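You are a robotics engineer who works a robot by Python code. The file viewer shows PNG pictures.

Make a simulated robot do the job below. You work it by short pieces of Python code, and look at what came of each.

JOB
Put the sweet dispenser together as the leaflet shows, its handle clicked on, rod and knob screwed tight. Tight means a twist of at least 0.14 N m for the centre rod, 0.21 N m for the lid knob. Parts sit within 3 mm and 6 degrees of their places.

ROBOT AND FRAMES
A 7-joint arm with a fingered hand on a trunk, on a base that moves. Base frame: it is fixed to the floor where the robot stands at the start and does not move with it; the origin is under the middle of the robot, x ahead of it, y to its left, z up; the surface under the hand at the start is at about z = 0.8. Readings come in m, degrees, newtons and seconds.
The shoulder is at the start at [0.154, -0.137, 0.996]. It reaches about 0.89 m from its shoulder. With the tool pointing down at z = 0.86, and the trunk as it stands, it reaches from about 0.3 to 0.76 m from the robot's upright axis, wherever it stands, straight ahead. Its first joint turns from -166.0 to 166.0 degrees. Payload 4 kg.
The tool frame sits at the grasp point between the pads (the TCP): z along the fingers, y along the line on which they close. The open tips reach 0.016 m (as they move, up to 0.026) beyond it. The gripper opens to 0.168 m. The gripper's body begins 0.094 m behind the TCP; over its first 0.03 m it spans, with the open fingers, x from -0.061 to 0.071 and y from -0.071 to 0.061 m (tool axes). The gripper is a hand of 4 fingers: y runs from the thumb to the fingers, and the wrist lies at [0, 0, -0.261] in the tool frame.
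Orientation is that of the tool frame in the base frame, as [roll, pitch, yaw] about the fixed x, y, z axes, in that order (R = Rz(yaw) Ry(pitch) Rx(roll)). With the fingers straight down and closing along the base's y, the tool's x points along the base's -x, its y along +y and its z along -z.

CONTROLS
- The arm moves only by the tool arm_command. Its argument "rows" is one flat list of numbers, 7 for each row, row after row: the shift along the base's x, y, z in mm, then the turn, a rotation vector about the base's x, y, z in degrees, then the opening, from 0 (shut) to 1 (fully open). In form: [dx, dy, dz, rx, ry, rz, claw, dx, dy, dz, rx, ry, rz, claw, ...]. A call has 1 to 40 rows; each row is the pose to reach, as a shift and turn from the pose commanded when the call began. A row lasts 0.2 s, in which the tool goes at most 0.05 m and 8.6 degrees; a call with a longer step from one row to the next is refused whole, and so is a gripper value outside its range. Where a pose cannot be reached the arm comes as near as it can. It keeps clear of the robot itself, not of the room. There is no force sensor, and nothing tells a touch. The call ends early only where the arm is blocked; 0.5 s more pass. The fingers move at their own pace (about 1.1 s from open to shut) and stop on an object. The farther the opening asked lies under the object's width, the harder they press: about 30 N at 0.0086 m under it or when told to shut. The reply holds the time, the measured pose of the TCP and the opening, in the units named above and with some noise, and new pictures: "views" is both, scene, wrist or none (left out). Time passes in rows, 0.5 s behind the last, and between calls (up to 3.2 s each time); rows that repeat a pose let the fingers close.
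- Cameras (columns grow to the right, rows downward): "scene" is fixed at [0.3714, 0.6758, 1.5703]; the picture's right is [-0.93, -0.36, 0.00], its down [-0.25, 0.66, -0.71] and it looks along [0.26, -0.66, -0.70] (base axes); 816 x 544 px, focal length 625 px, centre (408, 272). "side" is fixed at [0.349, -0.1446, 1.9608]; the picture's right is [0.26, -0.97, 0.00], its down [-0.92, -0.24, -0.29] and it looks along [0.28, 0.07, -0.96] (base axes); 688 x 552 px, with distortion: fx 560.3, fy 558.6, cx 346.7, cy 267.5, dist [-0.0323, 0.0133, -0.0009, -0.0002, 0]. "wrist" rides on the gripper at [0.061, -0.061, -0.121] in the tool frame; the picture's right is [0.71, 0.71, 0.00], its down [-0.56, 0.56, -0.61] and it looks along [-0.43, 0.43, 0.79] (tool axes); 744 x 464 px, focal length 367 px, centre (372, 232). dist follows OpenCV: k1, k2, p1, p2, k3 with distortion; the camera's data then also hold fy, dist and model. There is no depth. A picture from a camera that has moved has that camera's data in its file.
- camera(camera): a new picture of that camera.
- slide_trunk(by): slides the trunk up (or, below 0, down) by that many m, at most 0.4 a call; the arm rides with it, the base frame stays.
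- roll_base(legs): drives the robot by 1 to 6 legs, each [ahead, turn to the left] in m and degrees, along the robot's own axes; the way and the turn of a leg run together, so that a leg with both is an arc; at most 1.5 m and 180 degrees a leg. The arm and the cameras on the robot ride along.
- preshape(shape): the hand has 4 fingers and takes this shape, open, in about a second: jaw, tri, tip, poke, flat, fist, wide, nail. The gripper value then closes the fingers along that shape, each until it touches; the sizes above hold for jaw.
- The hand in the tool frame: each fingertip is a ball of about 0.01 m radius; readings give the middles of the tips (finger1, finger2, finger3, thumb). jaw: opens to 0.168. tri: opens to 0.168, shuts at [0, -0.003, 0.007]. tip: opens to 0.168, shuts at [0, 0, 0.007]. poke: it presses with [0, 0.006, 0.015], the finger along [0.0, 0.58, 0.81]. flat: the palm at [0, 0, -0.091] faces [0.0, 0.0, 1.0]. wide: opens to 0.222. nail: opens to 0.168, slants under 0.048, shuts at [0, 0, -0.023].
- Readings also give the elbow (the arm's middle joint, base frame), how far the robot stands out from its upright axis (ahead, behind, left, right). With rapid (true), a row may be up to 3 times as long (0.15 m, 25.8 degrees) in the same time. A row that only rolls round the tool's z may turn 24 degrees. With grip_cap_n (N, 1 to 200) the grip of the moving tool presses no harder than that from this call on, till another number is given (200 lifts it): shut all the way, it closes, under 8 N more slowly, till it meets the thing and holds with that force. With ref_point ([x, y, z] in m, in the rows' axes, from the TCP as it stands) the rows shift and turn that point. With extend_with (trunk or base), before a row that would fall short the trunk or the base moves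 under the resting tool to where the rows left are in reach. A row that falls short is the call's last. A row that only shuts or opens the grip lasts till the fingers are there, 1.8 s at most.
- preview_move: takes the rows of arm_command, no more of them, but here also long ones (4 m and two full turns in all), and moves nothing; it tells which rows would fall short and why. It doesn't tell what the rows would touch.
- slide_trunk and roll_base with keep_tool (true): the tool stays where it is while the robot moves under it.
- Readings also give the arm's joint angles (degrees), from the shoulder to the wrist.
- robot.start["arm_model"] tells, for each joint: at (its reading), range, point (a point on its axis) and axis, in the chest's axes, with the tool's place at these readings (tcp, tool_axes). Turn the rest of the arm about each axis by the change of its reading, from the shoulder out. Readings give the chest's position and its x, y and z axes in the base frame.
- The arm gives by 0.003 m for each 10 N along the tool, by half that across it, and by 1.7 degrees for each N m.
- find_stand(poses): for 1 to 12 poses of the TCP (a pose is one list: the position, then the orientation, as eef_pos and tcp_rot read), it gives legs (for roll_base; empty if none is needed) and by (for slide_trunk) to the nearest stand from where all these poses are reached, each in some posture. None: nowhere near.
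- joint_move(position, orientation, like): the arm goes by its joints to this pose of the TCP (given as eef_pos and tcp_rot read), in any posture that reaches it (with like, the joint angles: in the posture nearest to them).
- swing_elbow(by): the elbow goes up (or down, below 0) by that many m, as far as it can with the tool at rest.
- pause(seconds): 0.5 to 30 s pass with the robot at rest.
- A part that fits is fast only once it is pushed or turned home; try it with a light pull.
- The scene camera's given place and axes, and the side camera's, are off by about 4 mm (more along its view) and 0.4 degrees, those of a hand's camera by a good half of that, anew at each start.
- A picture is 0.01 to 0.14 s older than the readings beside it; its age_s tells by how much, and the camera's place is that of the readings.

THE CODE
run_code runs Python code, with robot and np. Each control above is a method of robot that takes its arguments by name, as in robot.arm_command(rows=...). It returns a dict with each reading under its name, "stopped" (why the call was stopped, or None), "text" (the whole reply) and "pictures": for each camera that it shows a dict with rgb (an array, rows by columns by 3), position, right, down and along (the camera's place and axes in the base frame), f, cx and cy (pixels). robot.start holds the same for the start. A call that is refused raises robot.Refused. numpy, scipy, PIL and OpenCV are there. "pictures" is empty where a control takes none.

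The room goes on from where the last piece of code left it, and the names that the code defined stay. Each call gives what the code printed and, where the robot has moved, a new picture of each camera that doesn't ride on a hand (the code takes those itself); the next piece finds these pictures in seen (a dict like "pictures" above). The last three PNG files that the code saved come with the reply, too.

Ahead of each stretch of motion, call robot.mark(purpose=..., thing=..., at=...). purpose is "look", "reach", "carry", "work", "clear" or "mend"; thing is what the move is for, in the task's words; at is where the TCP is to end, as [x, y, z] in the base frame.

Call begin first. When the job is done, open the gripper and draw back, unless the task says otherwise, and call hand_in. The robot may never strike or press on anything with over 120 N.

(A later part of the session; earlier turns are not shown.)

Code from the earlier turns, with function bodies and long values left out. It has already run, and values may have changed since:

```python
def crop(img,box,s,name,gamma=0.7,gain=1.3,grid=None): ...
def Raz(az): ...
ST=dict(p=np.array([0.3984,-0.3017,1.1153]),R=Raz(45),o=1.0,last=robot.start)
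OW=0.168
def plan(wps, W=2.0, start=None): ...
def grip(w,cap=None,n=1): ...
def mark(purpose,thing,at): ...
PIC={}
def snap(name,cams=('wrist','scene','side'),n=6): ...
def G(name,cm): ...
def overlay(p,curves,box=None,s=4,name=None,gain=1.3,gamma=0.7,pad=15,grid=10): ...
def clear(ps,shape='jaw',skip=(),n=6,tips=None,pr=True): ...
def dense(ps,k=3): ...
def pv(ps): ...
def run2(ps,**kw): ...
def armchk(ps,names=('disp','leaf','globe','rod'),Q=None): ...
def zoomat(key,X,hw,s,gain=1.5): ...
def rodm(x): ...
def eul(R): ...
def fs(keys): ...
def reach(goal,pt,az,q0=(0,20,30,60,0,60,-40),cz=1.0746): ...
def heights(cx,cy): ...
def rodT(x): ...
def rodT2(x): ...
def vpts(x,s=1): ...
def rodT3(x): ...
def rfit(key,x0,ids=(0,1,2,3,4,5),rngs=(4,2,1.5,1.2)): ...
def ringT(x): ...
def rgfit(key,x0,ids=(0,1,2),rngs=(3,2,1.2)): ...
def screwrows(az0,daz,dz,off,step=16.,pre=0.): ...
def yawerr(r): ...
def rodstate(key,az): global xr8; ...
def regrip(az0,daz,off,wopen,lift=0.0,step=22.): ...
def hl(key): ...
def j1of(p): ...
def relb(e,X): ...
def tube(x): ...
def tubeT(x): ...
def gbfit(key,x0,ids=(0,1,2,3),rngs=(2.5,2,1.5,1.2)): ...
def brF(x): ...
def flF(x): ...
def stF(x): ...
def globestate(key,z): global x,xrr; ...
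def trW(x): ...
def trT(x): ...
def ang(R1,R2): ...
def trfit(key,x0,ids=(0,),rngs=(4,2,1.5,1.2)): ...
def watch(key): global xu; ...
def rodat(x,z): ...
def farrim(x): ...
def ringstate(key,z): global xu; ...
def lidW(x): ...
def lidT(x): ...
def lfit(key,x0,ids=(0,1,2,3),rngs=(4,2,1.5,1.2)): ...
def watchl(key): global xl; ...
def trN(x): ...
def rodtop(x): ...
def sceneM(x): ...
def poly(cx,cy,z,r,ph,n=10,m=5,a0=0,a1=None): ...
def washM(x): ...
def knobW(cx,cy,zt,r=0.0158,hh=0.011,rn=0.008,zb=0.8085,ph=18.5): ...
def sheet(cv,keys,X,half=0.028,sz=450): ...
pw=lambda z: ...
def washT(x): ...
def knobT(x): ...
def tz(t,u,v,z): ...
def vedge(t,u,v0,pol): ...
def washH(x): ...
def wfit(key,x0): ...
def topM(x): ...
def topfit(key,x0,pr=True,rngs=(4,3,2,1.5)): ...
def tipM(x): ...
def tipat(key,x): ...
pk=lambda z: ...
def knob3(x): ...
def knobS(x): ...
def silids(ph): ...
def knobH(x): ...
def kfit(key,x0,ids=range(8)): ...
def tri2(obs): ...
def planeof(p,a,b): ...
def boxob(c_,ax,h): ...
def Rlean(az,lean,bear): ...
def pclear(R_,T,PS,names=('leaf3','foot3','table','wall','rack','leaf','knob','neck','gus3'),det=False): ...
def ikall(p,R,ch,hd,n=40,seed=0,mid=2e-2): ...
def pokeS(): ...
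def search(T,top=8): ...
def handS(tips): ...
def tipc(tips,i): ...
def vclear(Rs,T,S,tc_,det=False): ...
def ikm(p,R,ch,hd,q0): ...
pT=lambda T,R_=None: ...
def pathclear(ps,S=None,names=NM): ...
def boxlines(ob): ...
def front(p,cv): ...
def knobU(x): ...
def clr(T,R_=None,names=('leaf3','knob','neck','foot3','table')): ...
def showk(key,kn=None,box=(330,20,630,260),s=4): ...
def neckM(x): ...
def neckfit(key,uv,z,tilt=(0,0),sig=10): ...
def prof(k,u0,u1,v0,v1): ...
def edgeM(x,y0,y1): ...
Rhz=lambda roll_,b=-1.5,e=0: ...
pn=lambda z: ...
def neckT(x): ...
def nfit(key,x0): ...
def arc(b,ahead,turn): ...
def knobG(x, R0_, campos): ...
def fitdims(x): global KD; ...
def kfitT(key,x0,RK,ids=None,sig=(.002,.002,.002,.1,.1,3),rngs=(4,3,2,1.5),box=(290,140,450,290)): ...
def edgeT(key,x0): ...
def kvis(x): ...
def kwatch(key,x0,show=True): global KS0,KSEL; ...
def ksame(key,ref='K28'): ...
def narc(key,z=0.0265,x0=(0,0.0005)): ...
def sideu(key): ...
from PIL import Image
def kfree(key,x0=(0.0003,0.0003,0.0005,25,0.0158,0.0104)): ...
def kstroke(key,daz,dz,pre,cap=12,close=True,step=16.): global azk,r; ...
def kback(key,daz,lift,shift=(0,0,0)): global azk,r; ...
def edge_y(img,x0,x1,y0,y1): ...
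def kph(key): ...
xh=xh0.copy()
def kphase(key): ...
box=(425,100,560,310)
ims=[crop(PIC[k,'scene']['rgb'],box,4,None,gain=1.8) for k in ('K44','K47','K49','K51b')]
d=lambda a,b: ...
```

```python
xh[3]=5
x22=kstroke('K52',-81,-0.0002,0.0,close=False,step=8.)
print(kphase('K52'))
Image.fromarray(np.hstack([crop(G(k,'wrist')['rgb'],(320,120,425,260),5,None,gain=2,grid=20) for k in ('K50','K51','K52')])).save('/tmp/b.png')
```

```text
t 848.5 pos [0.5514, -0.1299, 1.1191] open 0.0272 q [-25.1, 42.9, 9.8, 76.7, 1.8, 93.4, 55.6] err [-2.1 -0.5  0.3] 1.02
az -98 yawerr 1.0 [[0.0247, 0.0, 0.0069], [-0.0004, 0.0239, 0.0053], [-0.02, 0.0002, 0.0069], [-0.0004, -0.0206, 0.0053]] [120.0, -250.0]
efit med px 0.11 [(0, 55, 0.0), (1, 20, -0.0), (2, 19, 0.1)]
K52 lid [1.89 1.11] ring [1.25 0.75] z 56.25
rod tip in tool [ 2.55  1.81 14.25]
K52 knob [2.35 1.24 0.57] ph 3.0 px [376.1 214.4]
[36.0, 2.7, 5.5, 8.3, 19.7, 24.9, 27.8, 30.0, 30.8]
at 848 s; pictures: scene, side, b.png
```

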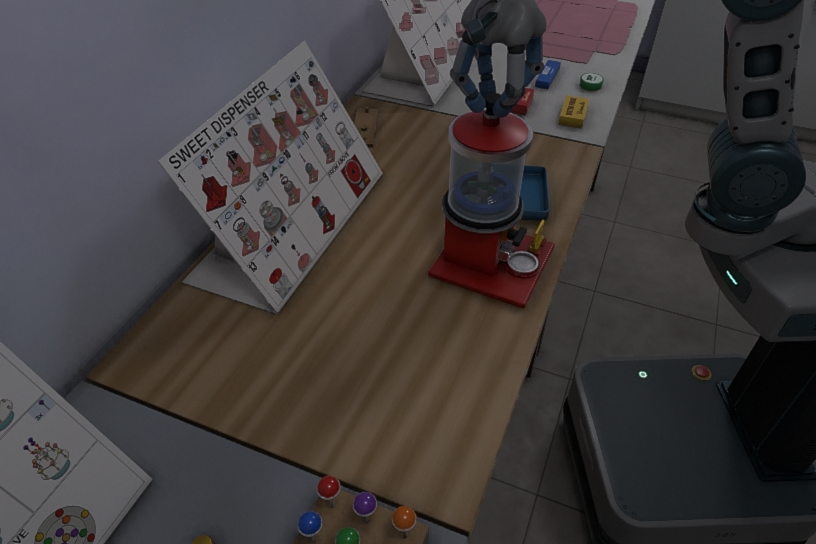

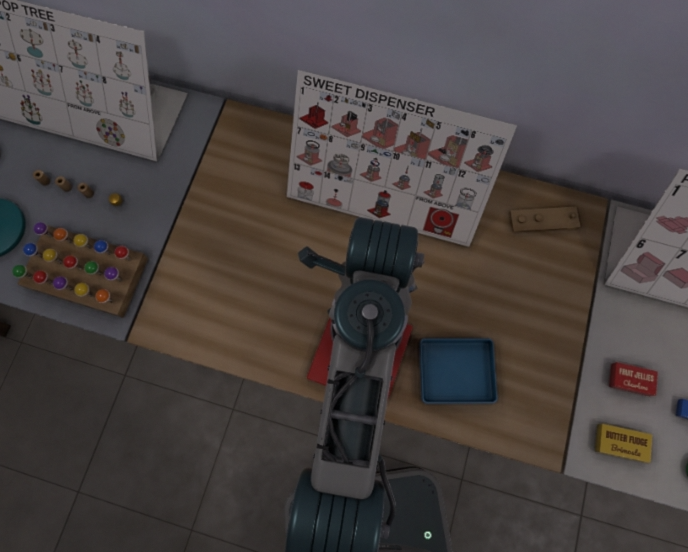

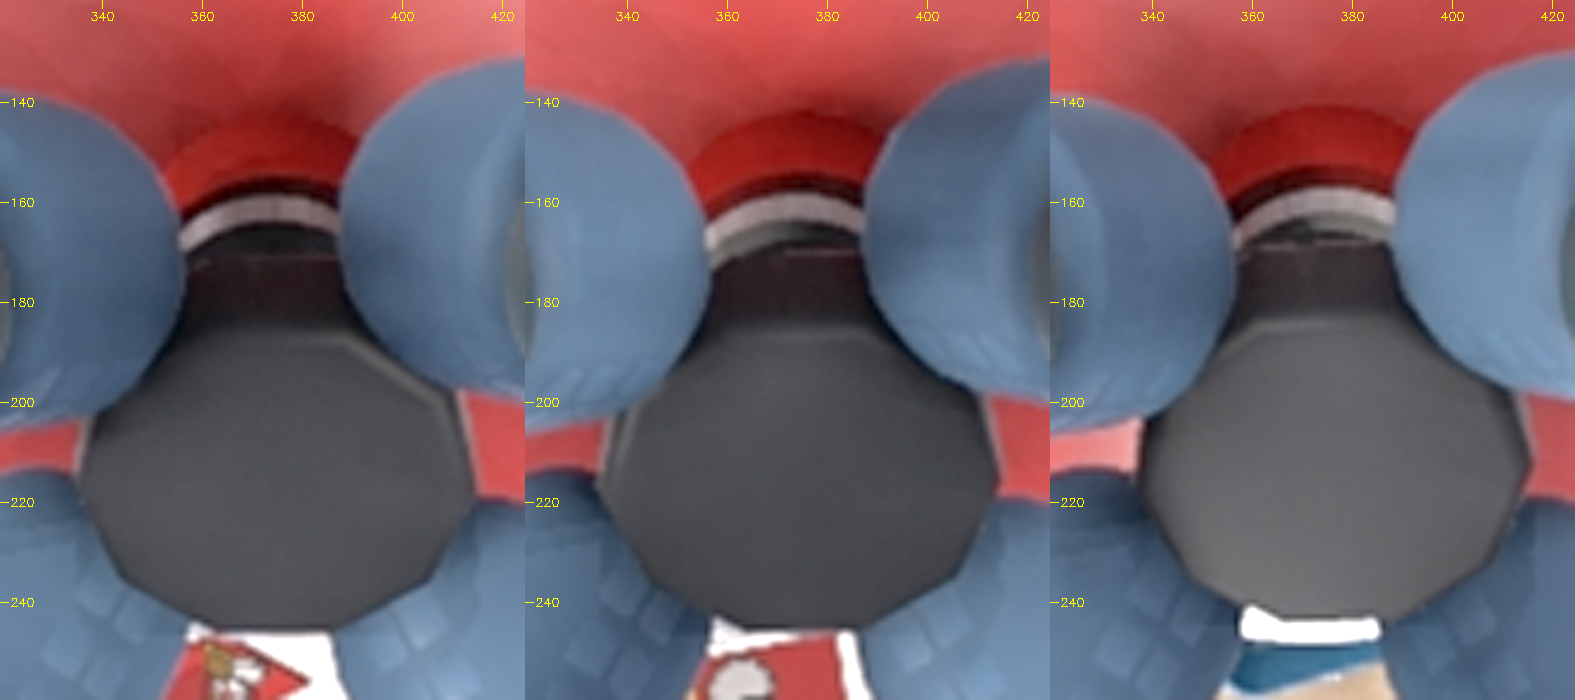

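```python
x23=kstroke('K53',-16,0.0,0.0,close=False,step=4.)
print(kphase('K53'))
Image.fromarray(np.hstack([crop(G(k,'wrist')['rgb'],(320,120,425,260),5,None,gain=2,grid=20) for k in ('K51','K52','K53')])).save('/tmp/b.png')
Image.fromarray(np.hstack([zoomat((k,'scene'),[0.5549,-0.127,1.11],30,10,2) for k in ('K52','K53')])).save('/tmp/c.png')
```

```text
t 849.9 pos [0.5514, -0.1286, 1.1188] open 0.0268 q [-25.9, 44.1, 10.8, 75.3, -0.1, 94.2, 73.2] err [-2.4  0.2  0. ] 0.86
az -114 yawerr 0.8 [[0.0247, 0.0, 0.0069], [-0.0004, 0.0239, 0.0053], [-0.02, 0.0002, 0.0069], [0.0009, -0.0208, 0.0058]] [100.0, -260.0]
efit med px 0.1 [(0, 55, -0.0), (1, 20, -0.0), (2, 21, 0.0)]
K53 lid [1.84 1.11] ring [1.16 0.95] z 56.38
rod tip in tool [ 2.68  1.61 14.37]
K53 knob [1.77 0.22 0.16] ph 7.5 px [373.2 214.4]
[26.5, 8.9, 12.8, 15.1, 24.6, 25.3, 25.5, 25.5, 25.6]
at 850 s; pictures: scene, side, b.png, c.png
```

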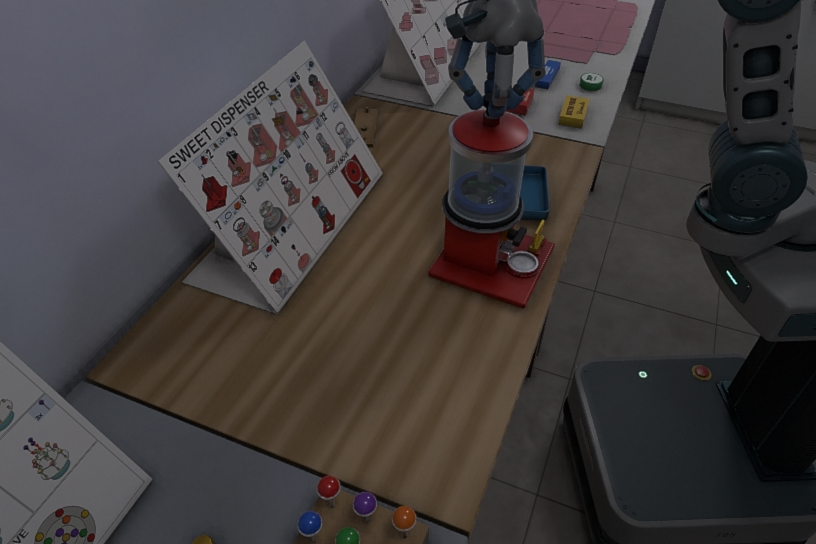

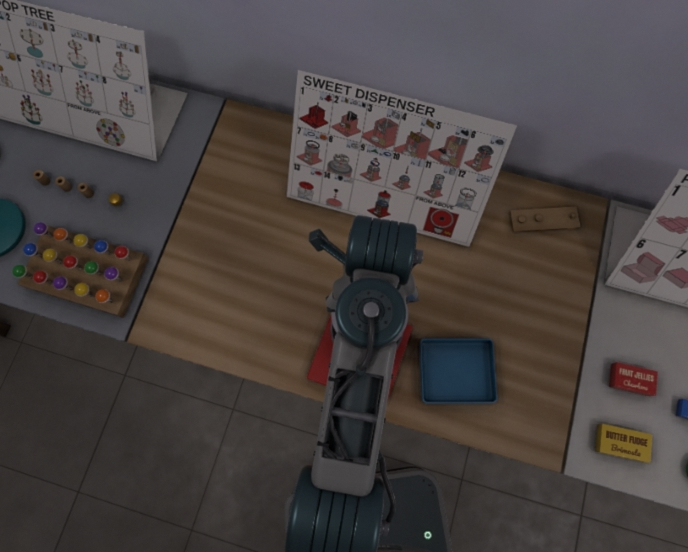

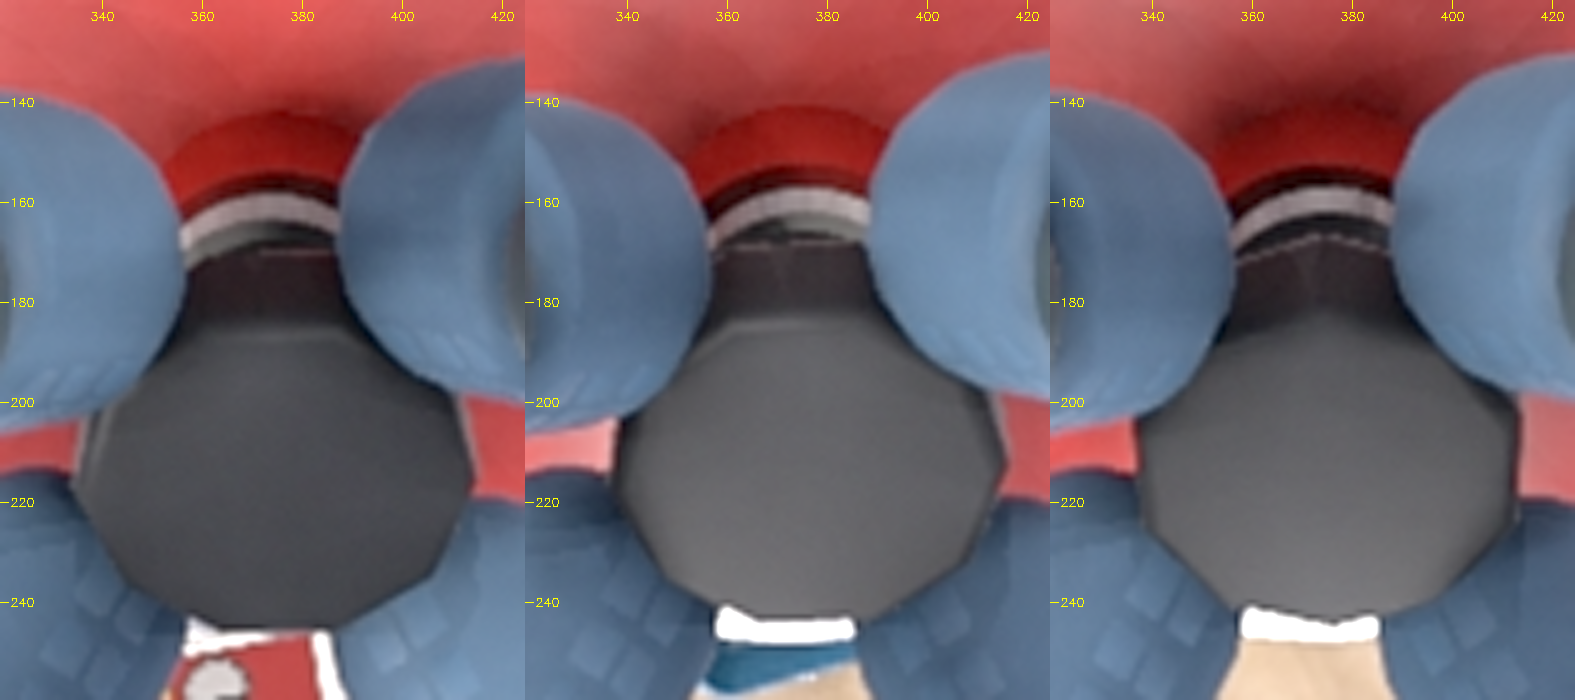

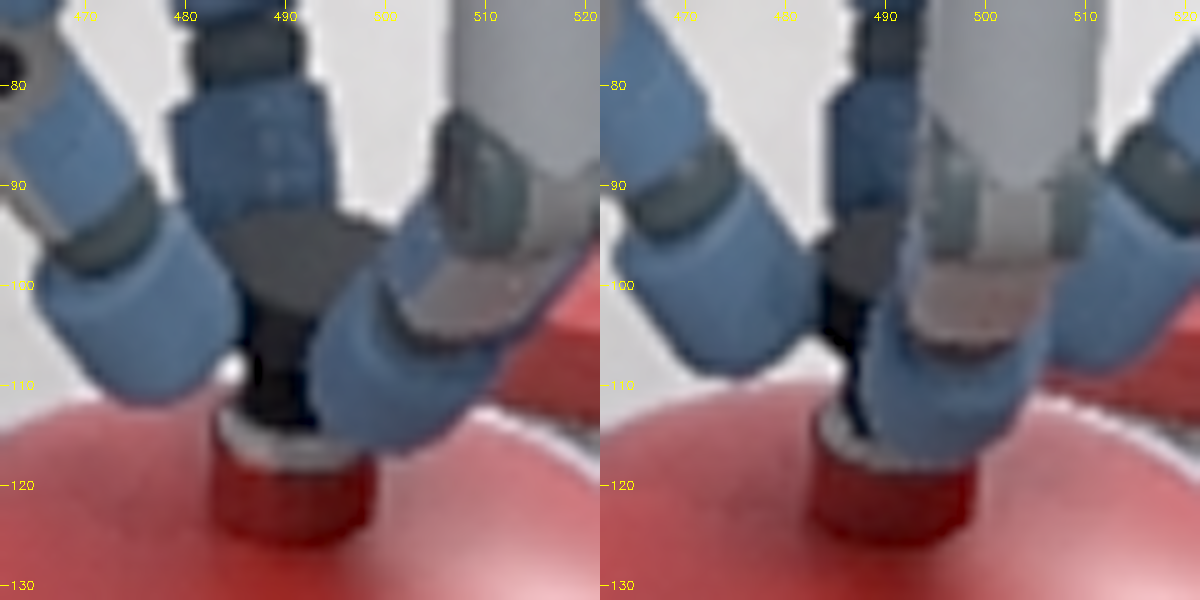

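```python
r=grip(0,18,n=4); print('yawerr',yawerr(r))
xh[3]=3
x24=kstroke('K54',-22,0.0,0.0,close=False,step=4.5)
print(kphase('K54'))
ye=[]
for i in range(6):
    rr=robot.camera(camera='side')
    if 'tcp_rot' in rr: ye.append(round(yawerr(rr),2))
print(ye)
Image.fromarray(np.hstack([crop(G(k,'wrist')['rgb'],(320,120,425,260),5,None,gain=2,grid=20) for k in ('K52','K53','K54')])).save('/tmp/b.png')
d=lambda a,b:np.clip(128+4*(PIC[a,'scene']['rgb'].astype(float)-PIC[b,'scene']['rgb']),0,255).astype('uint8')
Image.fromarray(np.hstack([crop(d(a,b),box,4,None,gamma=1,gain=1) for a,b in (('K53','K51b'),('K54','K53'))])).save('/tmp/c.png')
```

```text
t 851.3 pos [0.5514, -0.1285, 1.1187] rot [-179.9, 0.3, 21.8] open 0.0269 q [-25.9, 44.1, 10.8, 75.3, -0.1, 94.2, 73.3] stopped None err mm [-2.4  0.3 -0.1] deg 0.86
tips [[0.0242, 0.0001, 0.0058], [0.0003, 0.022, 0.0058], [-0.02, 0.0002, 0.0069], [0.0002, -0.0199, 0.0061]]
yawerr 0.7997361698170452
t 852.8 pos [0.5525, -0.1278, 1.1195] open 0.0273 q [-27.4, 46.0, 11.3, 74.6, -0.9, 94.1, 95.1] err [-1.8  0.3  0.7] 1.41
az -136 yawerr 1.4 [[0.0242, 0.0001, 0.0058], [-0.0007, 0.0233, 0.0058], [-0.0188, 0.0001, 0.0061], [-0.0009, -0.019, 0.0042]] [80.0, -290.0]
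efit med px 0.14 [(0, 54, 0.0), (1, 20, -0.0), (2, 21, 0.1)]
K54 lid [1.78 2.11] ring [1.04 2.3 ] z 56.51
rod tip in tool [ 2.72  2.31 14.51]
K54 knob [0.77 0.91 0.64] ph 5.7 px [372.7 216.2]
[5.1, 6.3, 4.9, 5.9, 14.7, 18.8, 23.5, 26.7, 3.0]
[]
at 853 s; pictures: scene, side, b.png, c.png
```

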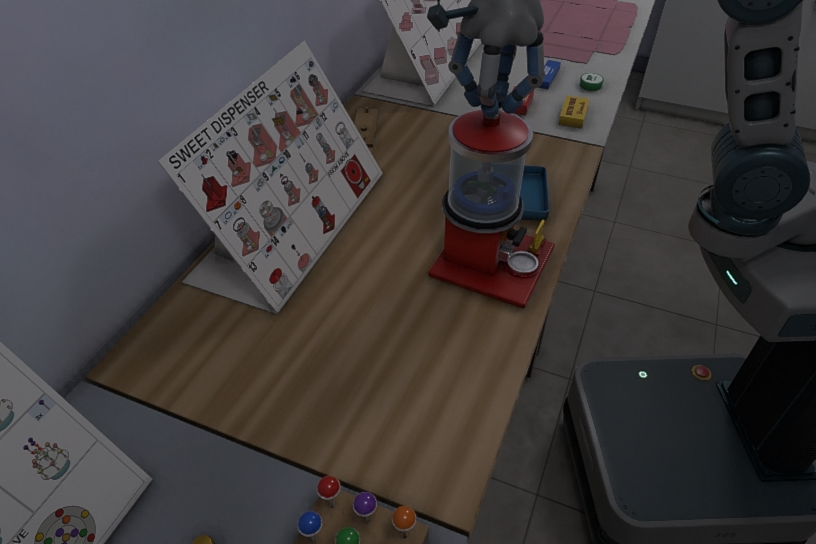

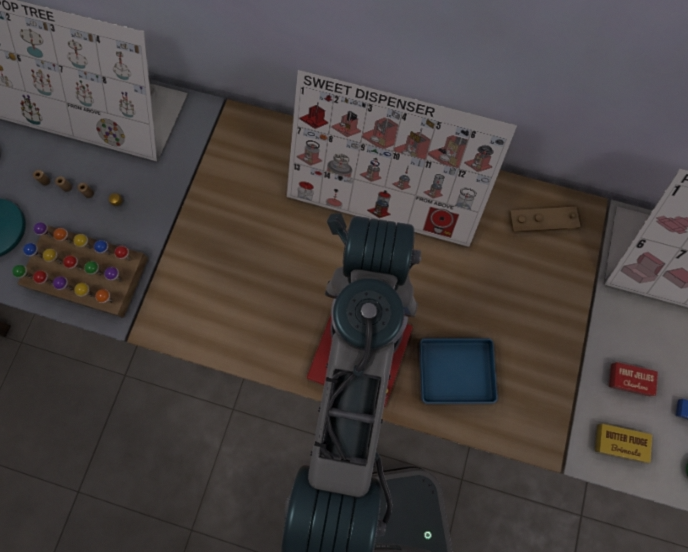

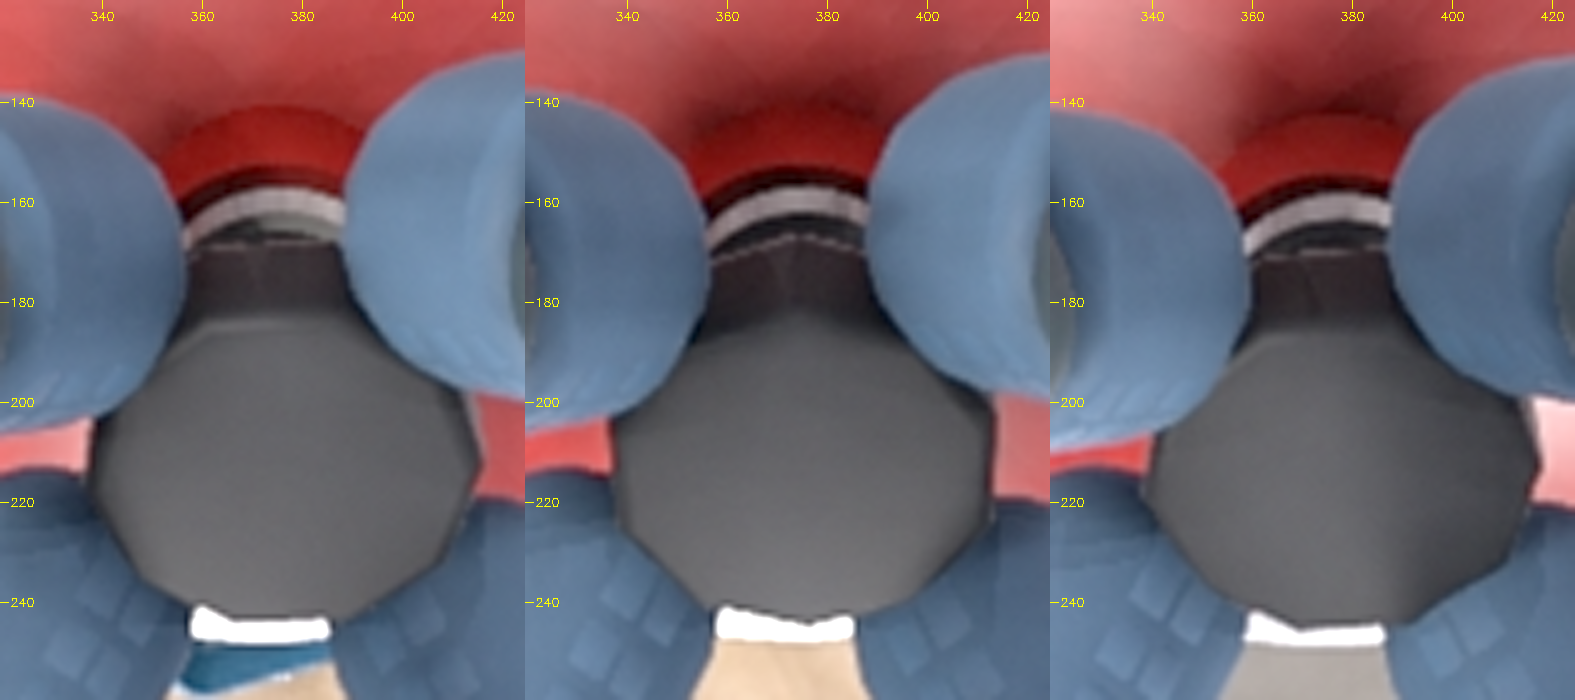

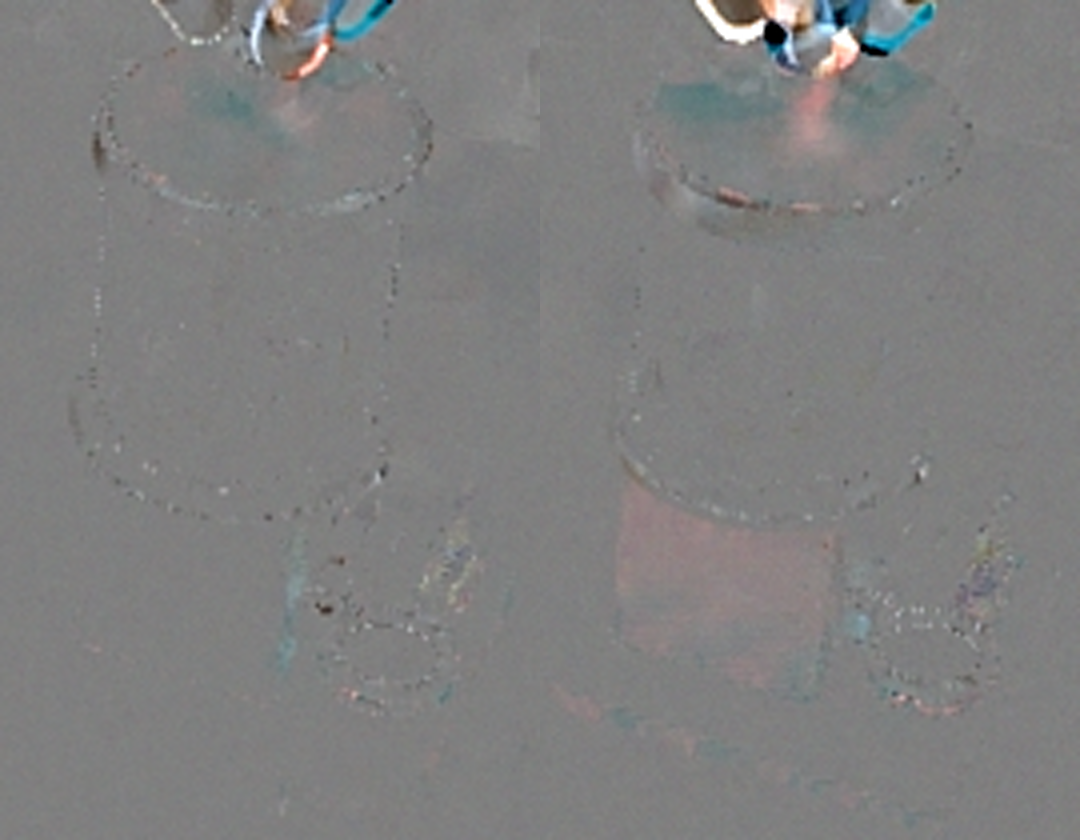

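```python
mark('clear','lid knob',ST['p'].tolist())
r=grip(0.07,None,n=3); print('yawerr after release',yawerr(r))
snap('K55')
x25=topfit('K55',x24); xf,tc=kfree('K55',(0.002,0.0015,0.0015,4,0.0158,0.0104))
print('knob top edge above ring top mm',((x25[2]-xf[2])*1e3).round(2))
cur=knobS(xf)
Image.fromarray(overlay(tc,[cur[i] for i in silids(xf[3])],box=(300,110,445,270),s=6,gain=2,grid=20)).save('/tmp/b.png')
Image.fromarray(zoomat(('K55','scene'),[0.5549,-0.127,1.10],45,9,2)).save('/tmp/c.png')
```

```text
t 854.4 pos [0.5517, -0.1263, 1.1174] rot [-180.0, 0.1, -0.7] open 0.0701 q [-27.5, 46.1, 11.4, 74.8, -0.3, 94.0, 95.5] stopped None err mm [-2.6  1.8 -1.4] deg 0.32
tips [[0.0447, 0.0001, 0.0069], [-0.0006, 0.0451, 0.0073], [-0.0443, -0.0005, 0.0072], [-0.0001, -0.0437, 0.0062]]
yawerr after release 0.2999999238455715
efit med px 0.18 [(0, 38, 0.0), (1, 9, -0.1), (2, 11, 0.0)]
K55 lid [1.68 1.63] ring [1.12 1.75] z 57.11
K55 free knob [1.59 2.57 0.85] ph 2.5 r,hh [15.8  10.34]
knob top edge above ring top mm 56.26
at 854 s; pictures: scene, side, b.png, c.png
```

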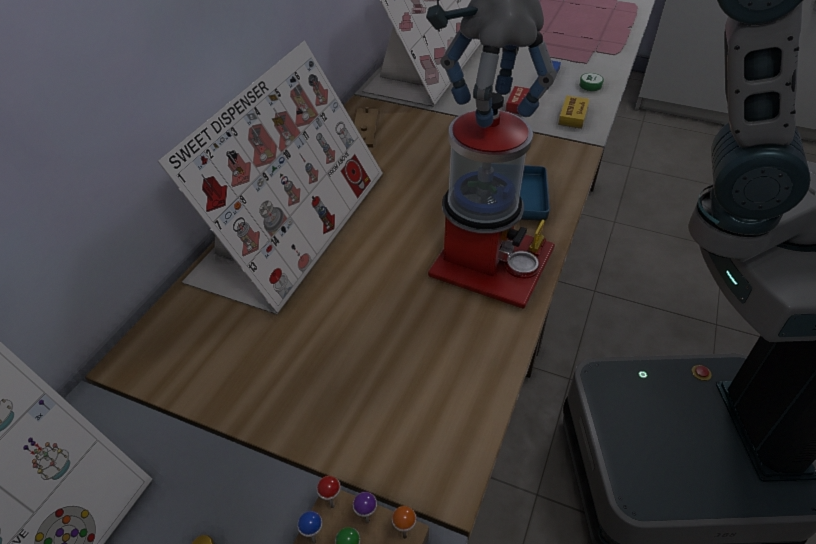

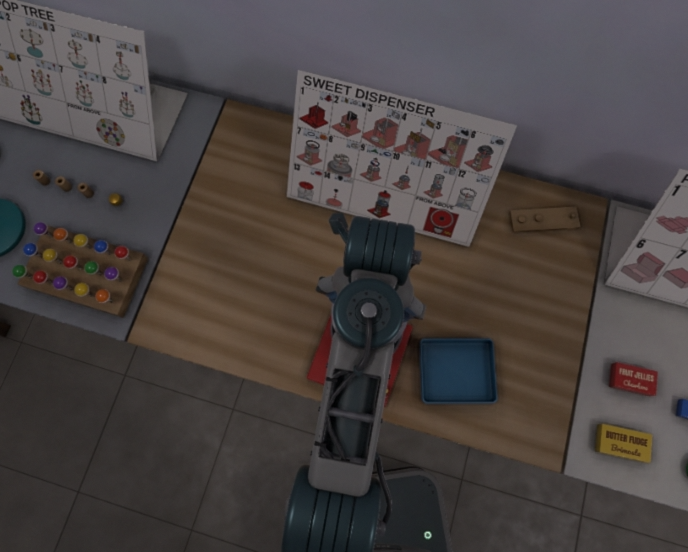

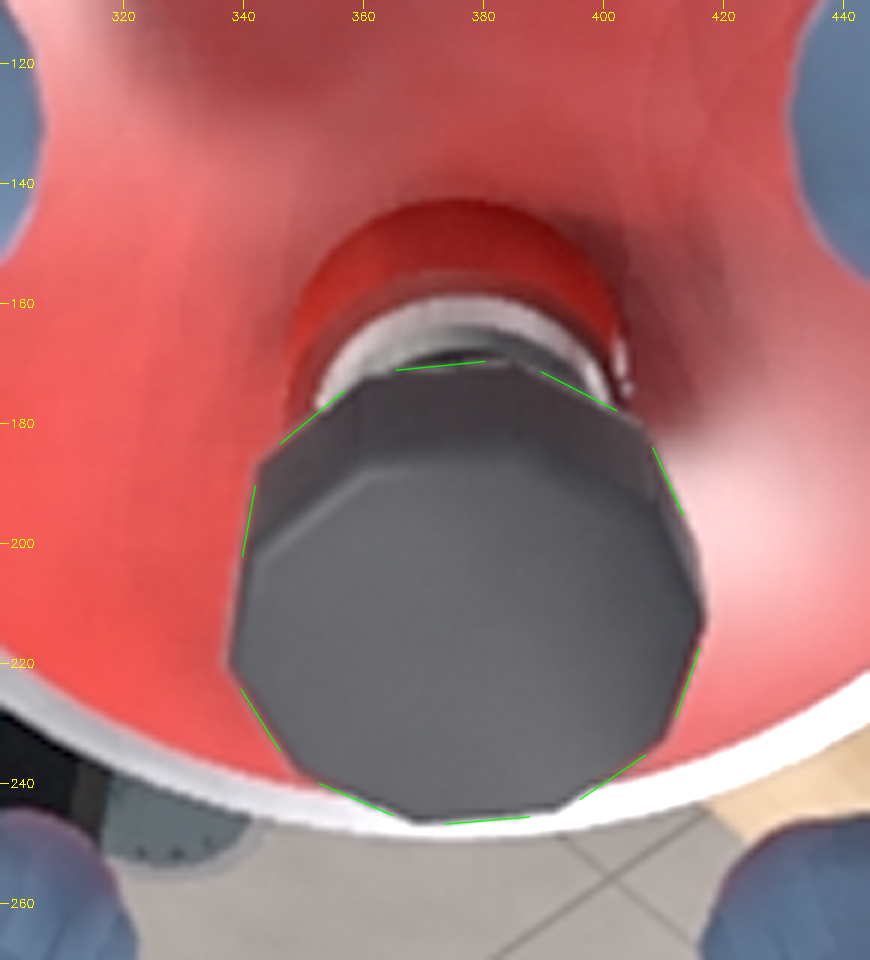

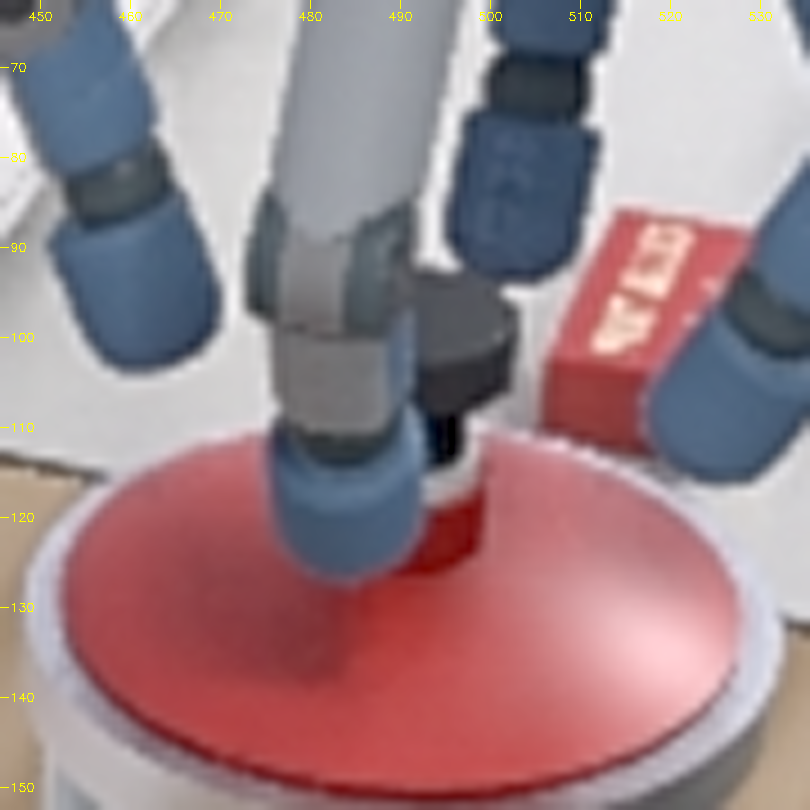

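```python
p0=ST['p'].copy(); pe=np.array([0.43,-0.34,1.19])
wp=[(p0+[0,0,0.05],None,0.09,0.6),(p0+[-0.02,-0.03,0.072],None,0.11,0.8),(pe,Raz(-136),0.14,0.9)]
ps=plan(wp); print(len(ps),pv(ps))
try:
    clear(dense(ps),skip=()); armchk(ps)
except Exception as e: print('chk',e)
```

```text
11 every row is in reach
fingertips at the last pose, as now bent (base frame): [[0.474, -0.34, 1.182], [0.428, -0.384, 1.182], [0.385, -0.339, 1.182], [0.43, -0.295, 1.183]]
clear: lid 25.7(r0,f0), lidhub 26.4(r0,f3), rod 28.3(r0,f3), topring 40.9(r0,f1), globe 47.4(r0,f1), spindle 122.0(r0,f3)
arm: {'disp': (209, 10, 5), 'leaf': (549, 10, 3), 'globe': (181, 10, 5), 'rod': (236, 10, 5)} ik err 0.0 margin [137.  72.  72.  61.  84.   8.  76.] end [ -7.  63. -12.  86.   0. 106.  57.]
at 854 s; pictures: scene, side
```

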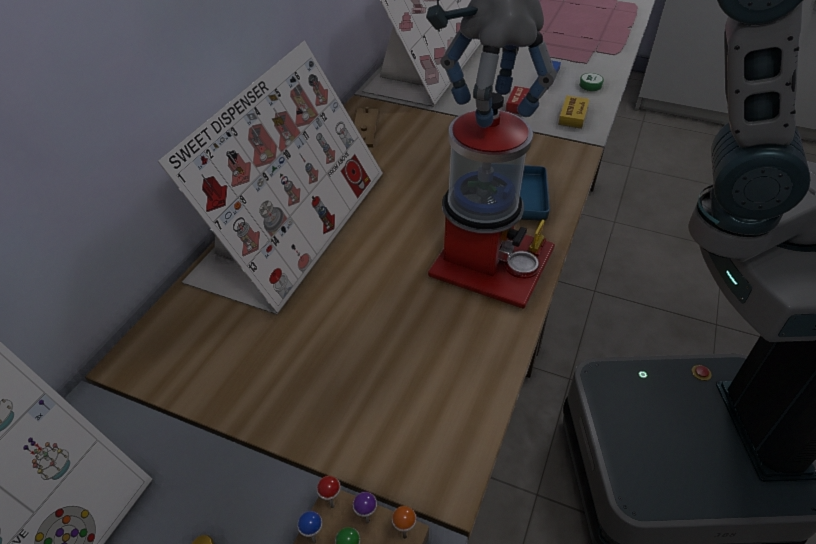

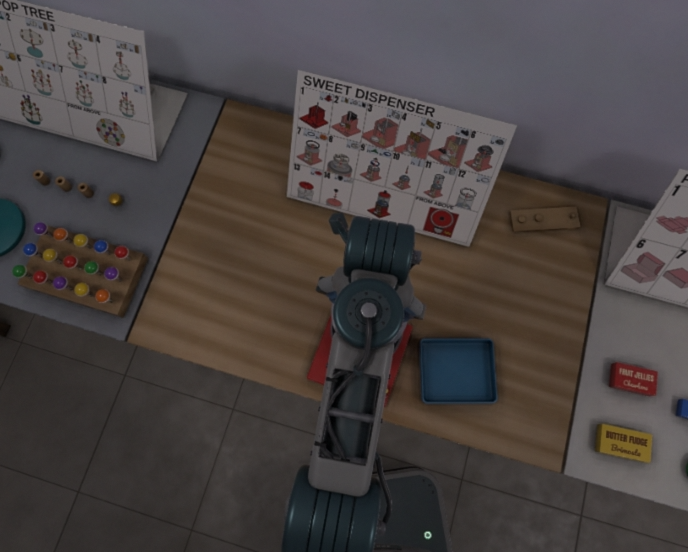

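```python
ps=[(p_,R_,0.12/OW) for p_,R_,o_ in plan(wp)]
clear(dense(ps),skip=())
mark('clear','sweet dispenser',pe.tolist())
r=run2(ps)
snap('END',n=12)
Image.fromarray(crop(PIC['END','scene']['rgb'],(415,80,570,315),5,None,gain=1.8)).save('/tmp/a.png')
Image.fromarray(crop(PIC['END','side']['rgb'],(270,170,510,430),4,None,gain=1.6)).save('/tmp/b.png')
Image.fromarray(np.clip(PIC['END','wrist']['rgb']*1.4,0,255).astype('uint8')).resize((1488,928),Image.LANCZOS).save('/tmp/c.png')
```

```text
clear: lid 25.7(r0,f0), lidhub 33.4(r0,f3), rod 36.0(r0,f3), topring 40.7(r0,f0), globe 46.8(r0,f1), spindle 124.6(r0,f3)
t 857.0 pos [0.4264, -0.3385, 1.1905] open 0.1202 q [-9.0, 66.2, -10.9, 85.1, 0.1, 105.8, 56.4] err [-3.6  1.5  0.5] 0.36
at 857 s; pictures: scene, side, a.png, b.png, c.png
```

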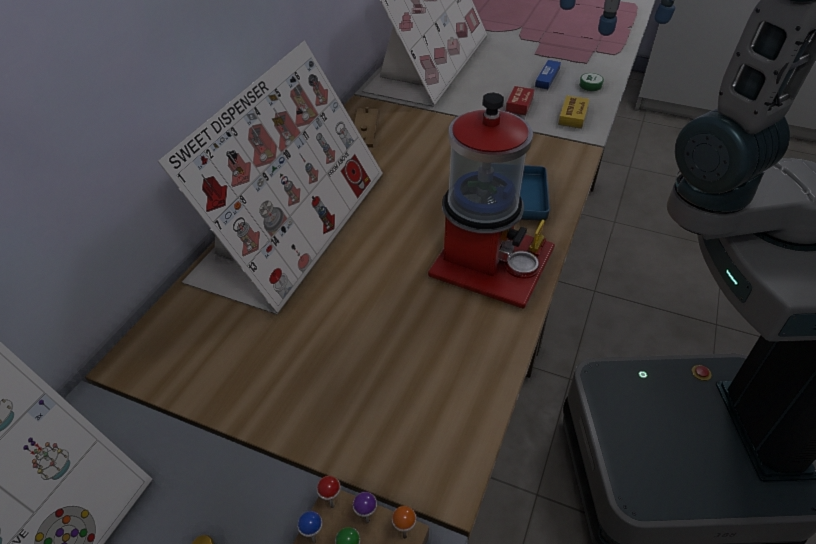

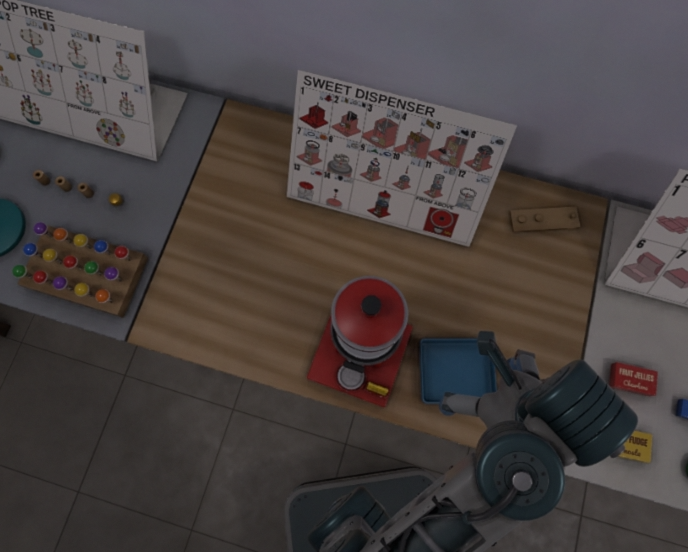

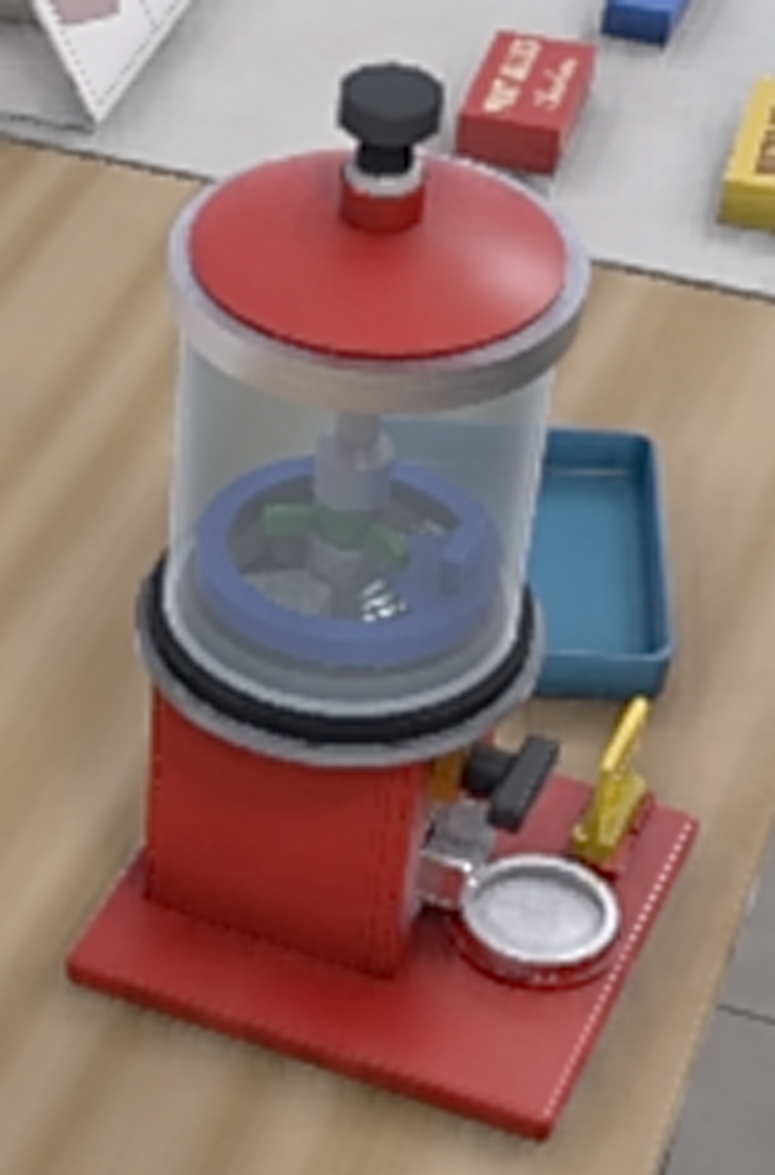

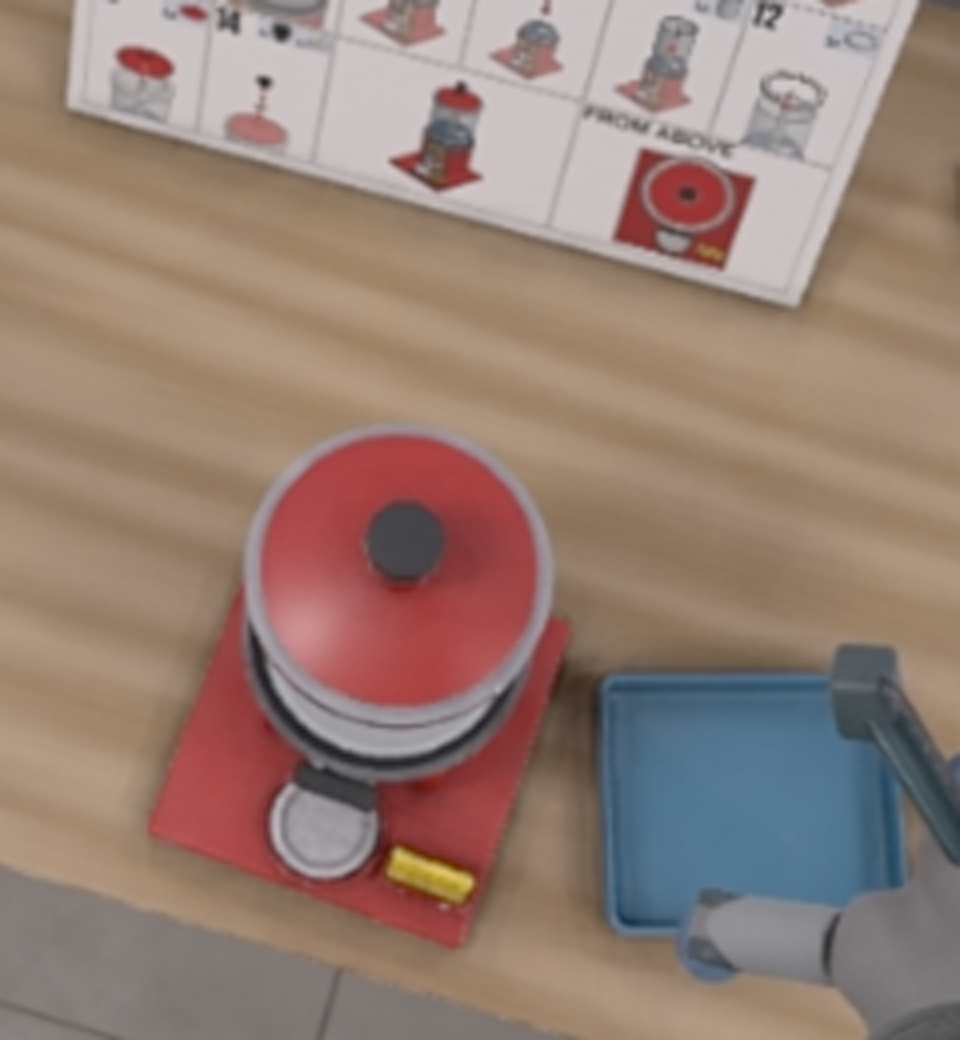

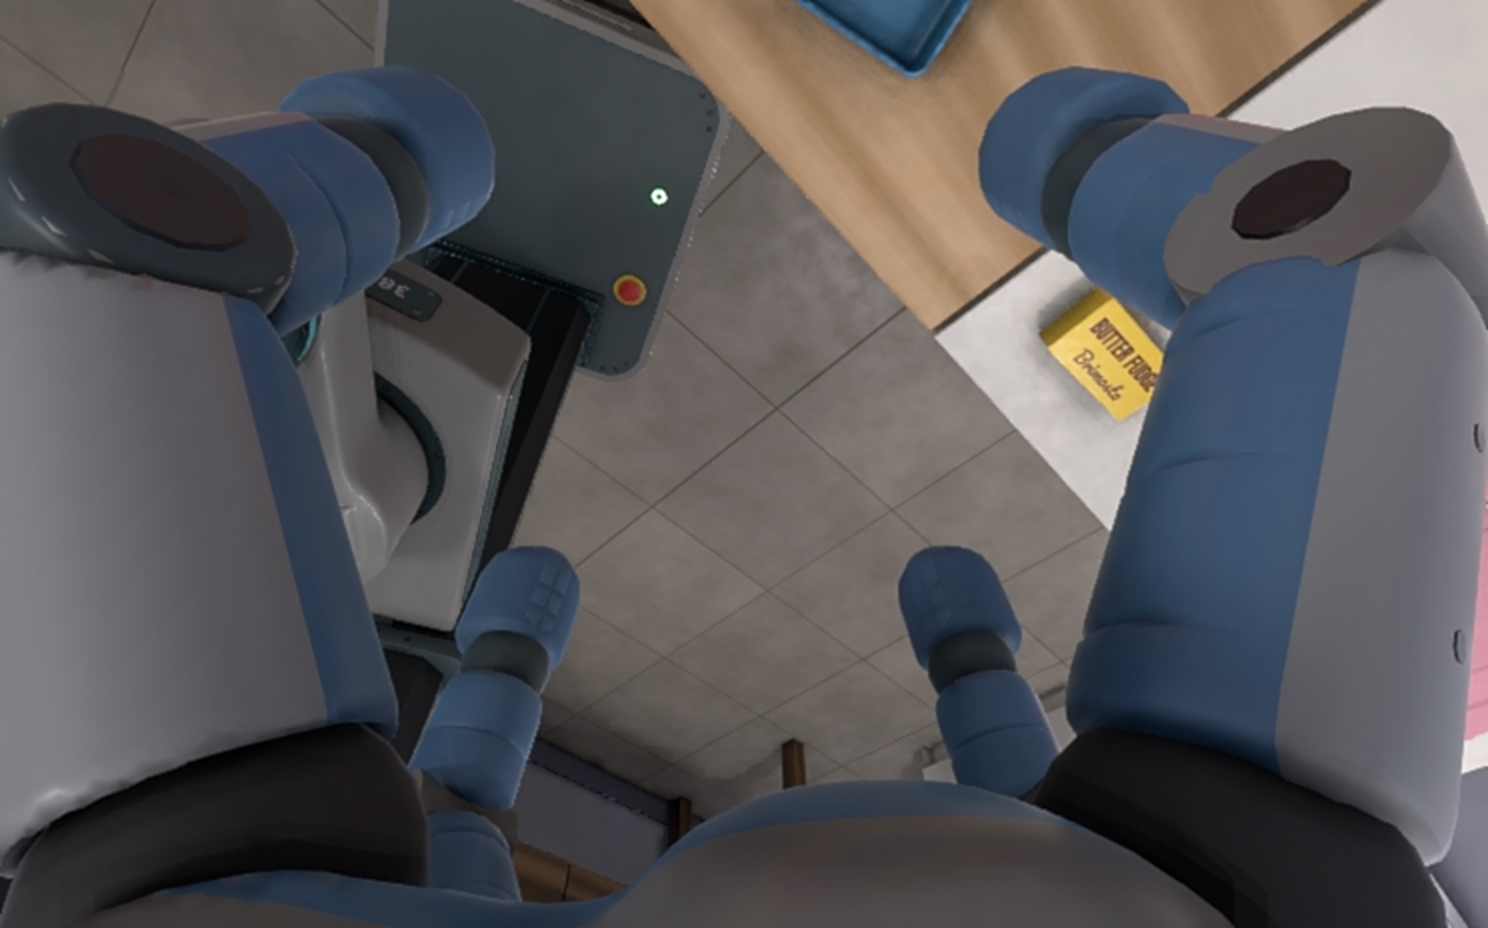

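```python
st=robot.start['pictures']; print(list(st))
for cm,nm in (('scene','a'),('side','b')):
    a=st[cm]['rgb'].astype(float) if cm in st else None
    if a is None:
        ks=[k for k in PIC if k[1]==cm]; a=PIC[ks[0]]['rgb'].astype(float); print('using',ks[0])
    b=PIC['END',cm]['rgb'].astype(float)
    g=lambda x:(np.clip(x/255*1.5,0,1)**0.8*255).astype('uint8')
    df=np.clip(128+2.5*(b-a*np.median(b)/np.median(a)),0,255).astype('uint8')
    Image.fromarray(np.vstack([np.hstack([g(a),g(b)]),np.hstack([df,df*0])])).save('/tmp/%s.png'%nm)
```

```text
['scene', 'wrist', 'side']
at 857 s; pictures: a.png, b.png
```

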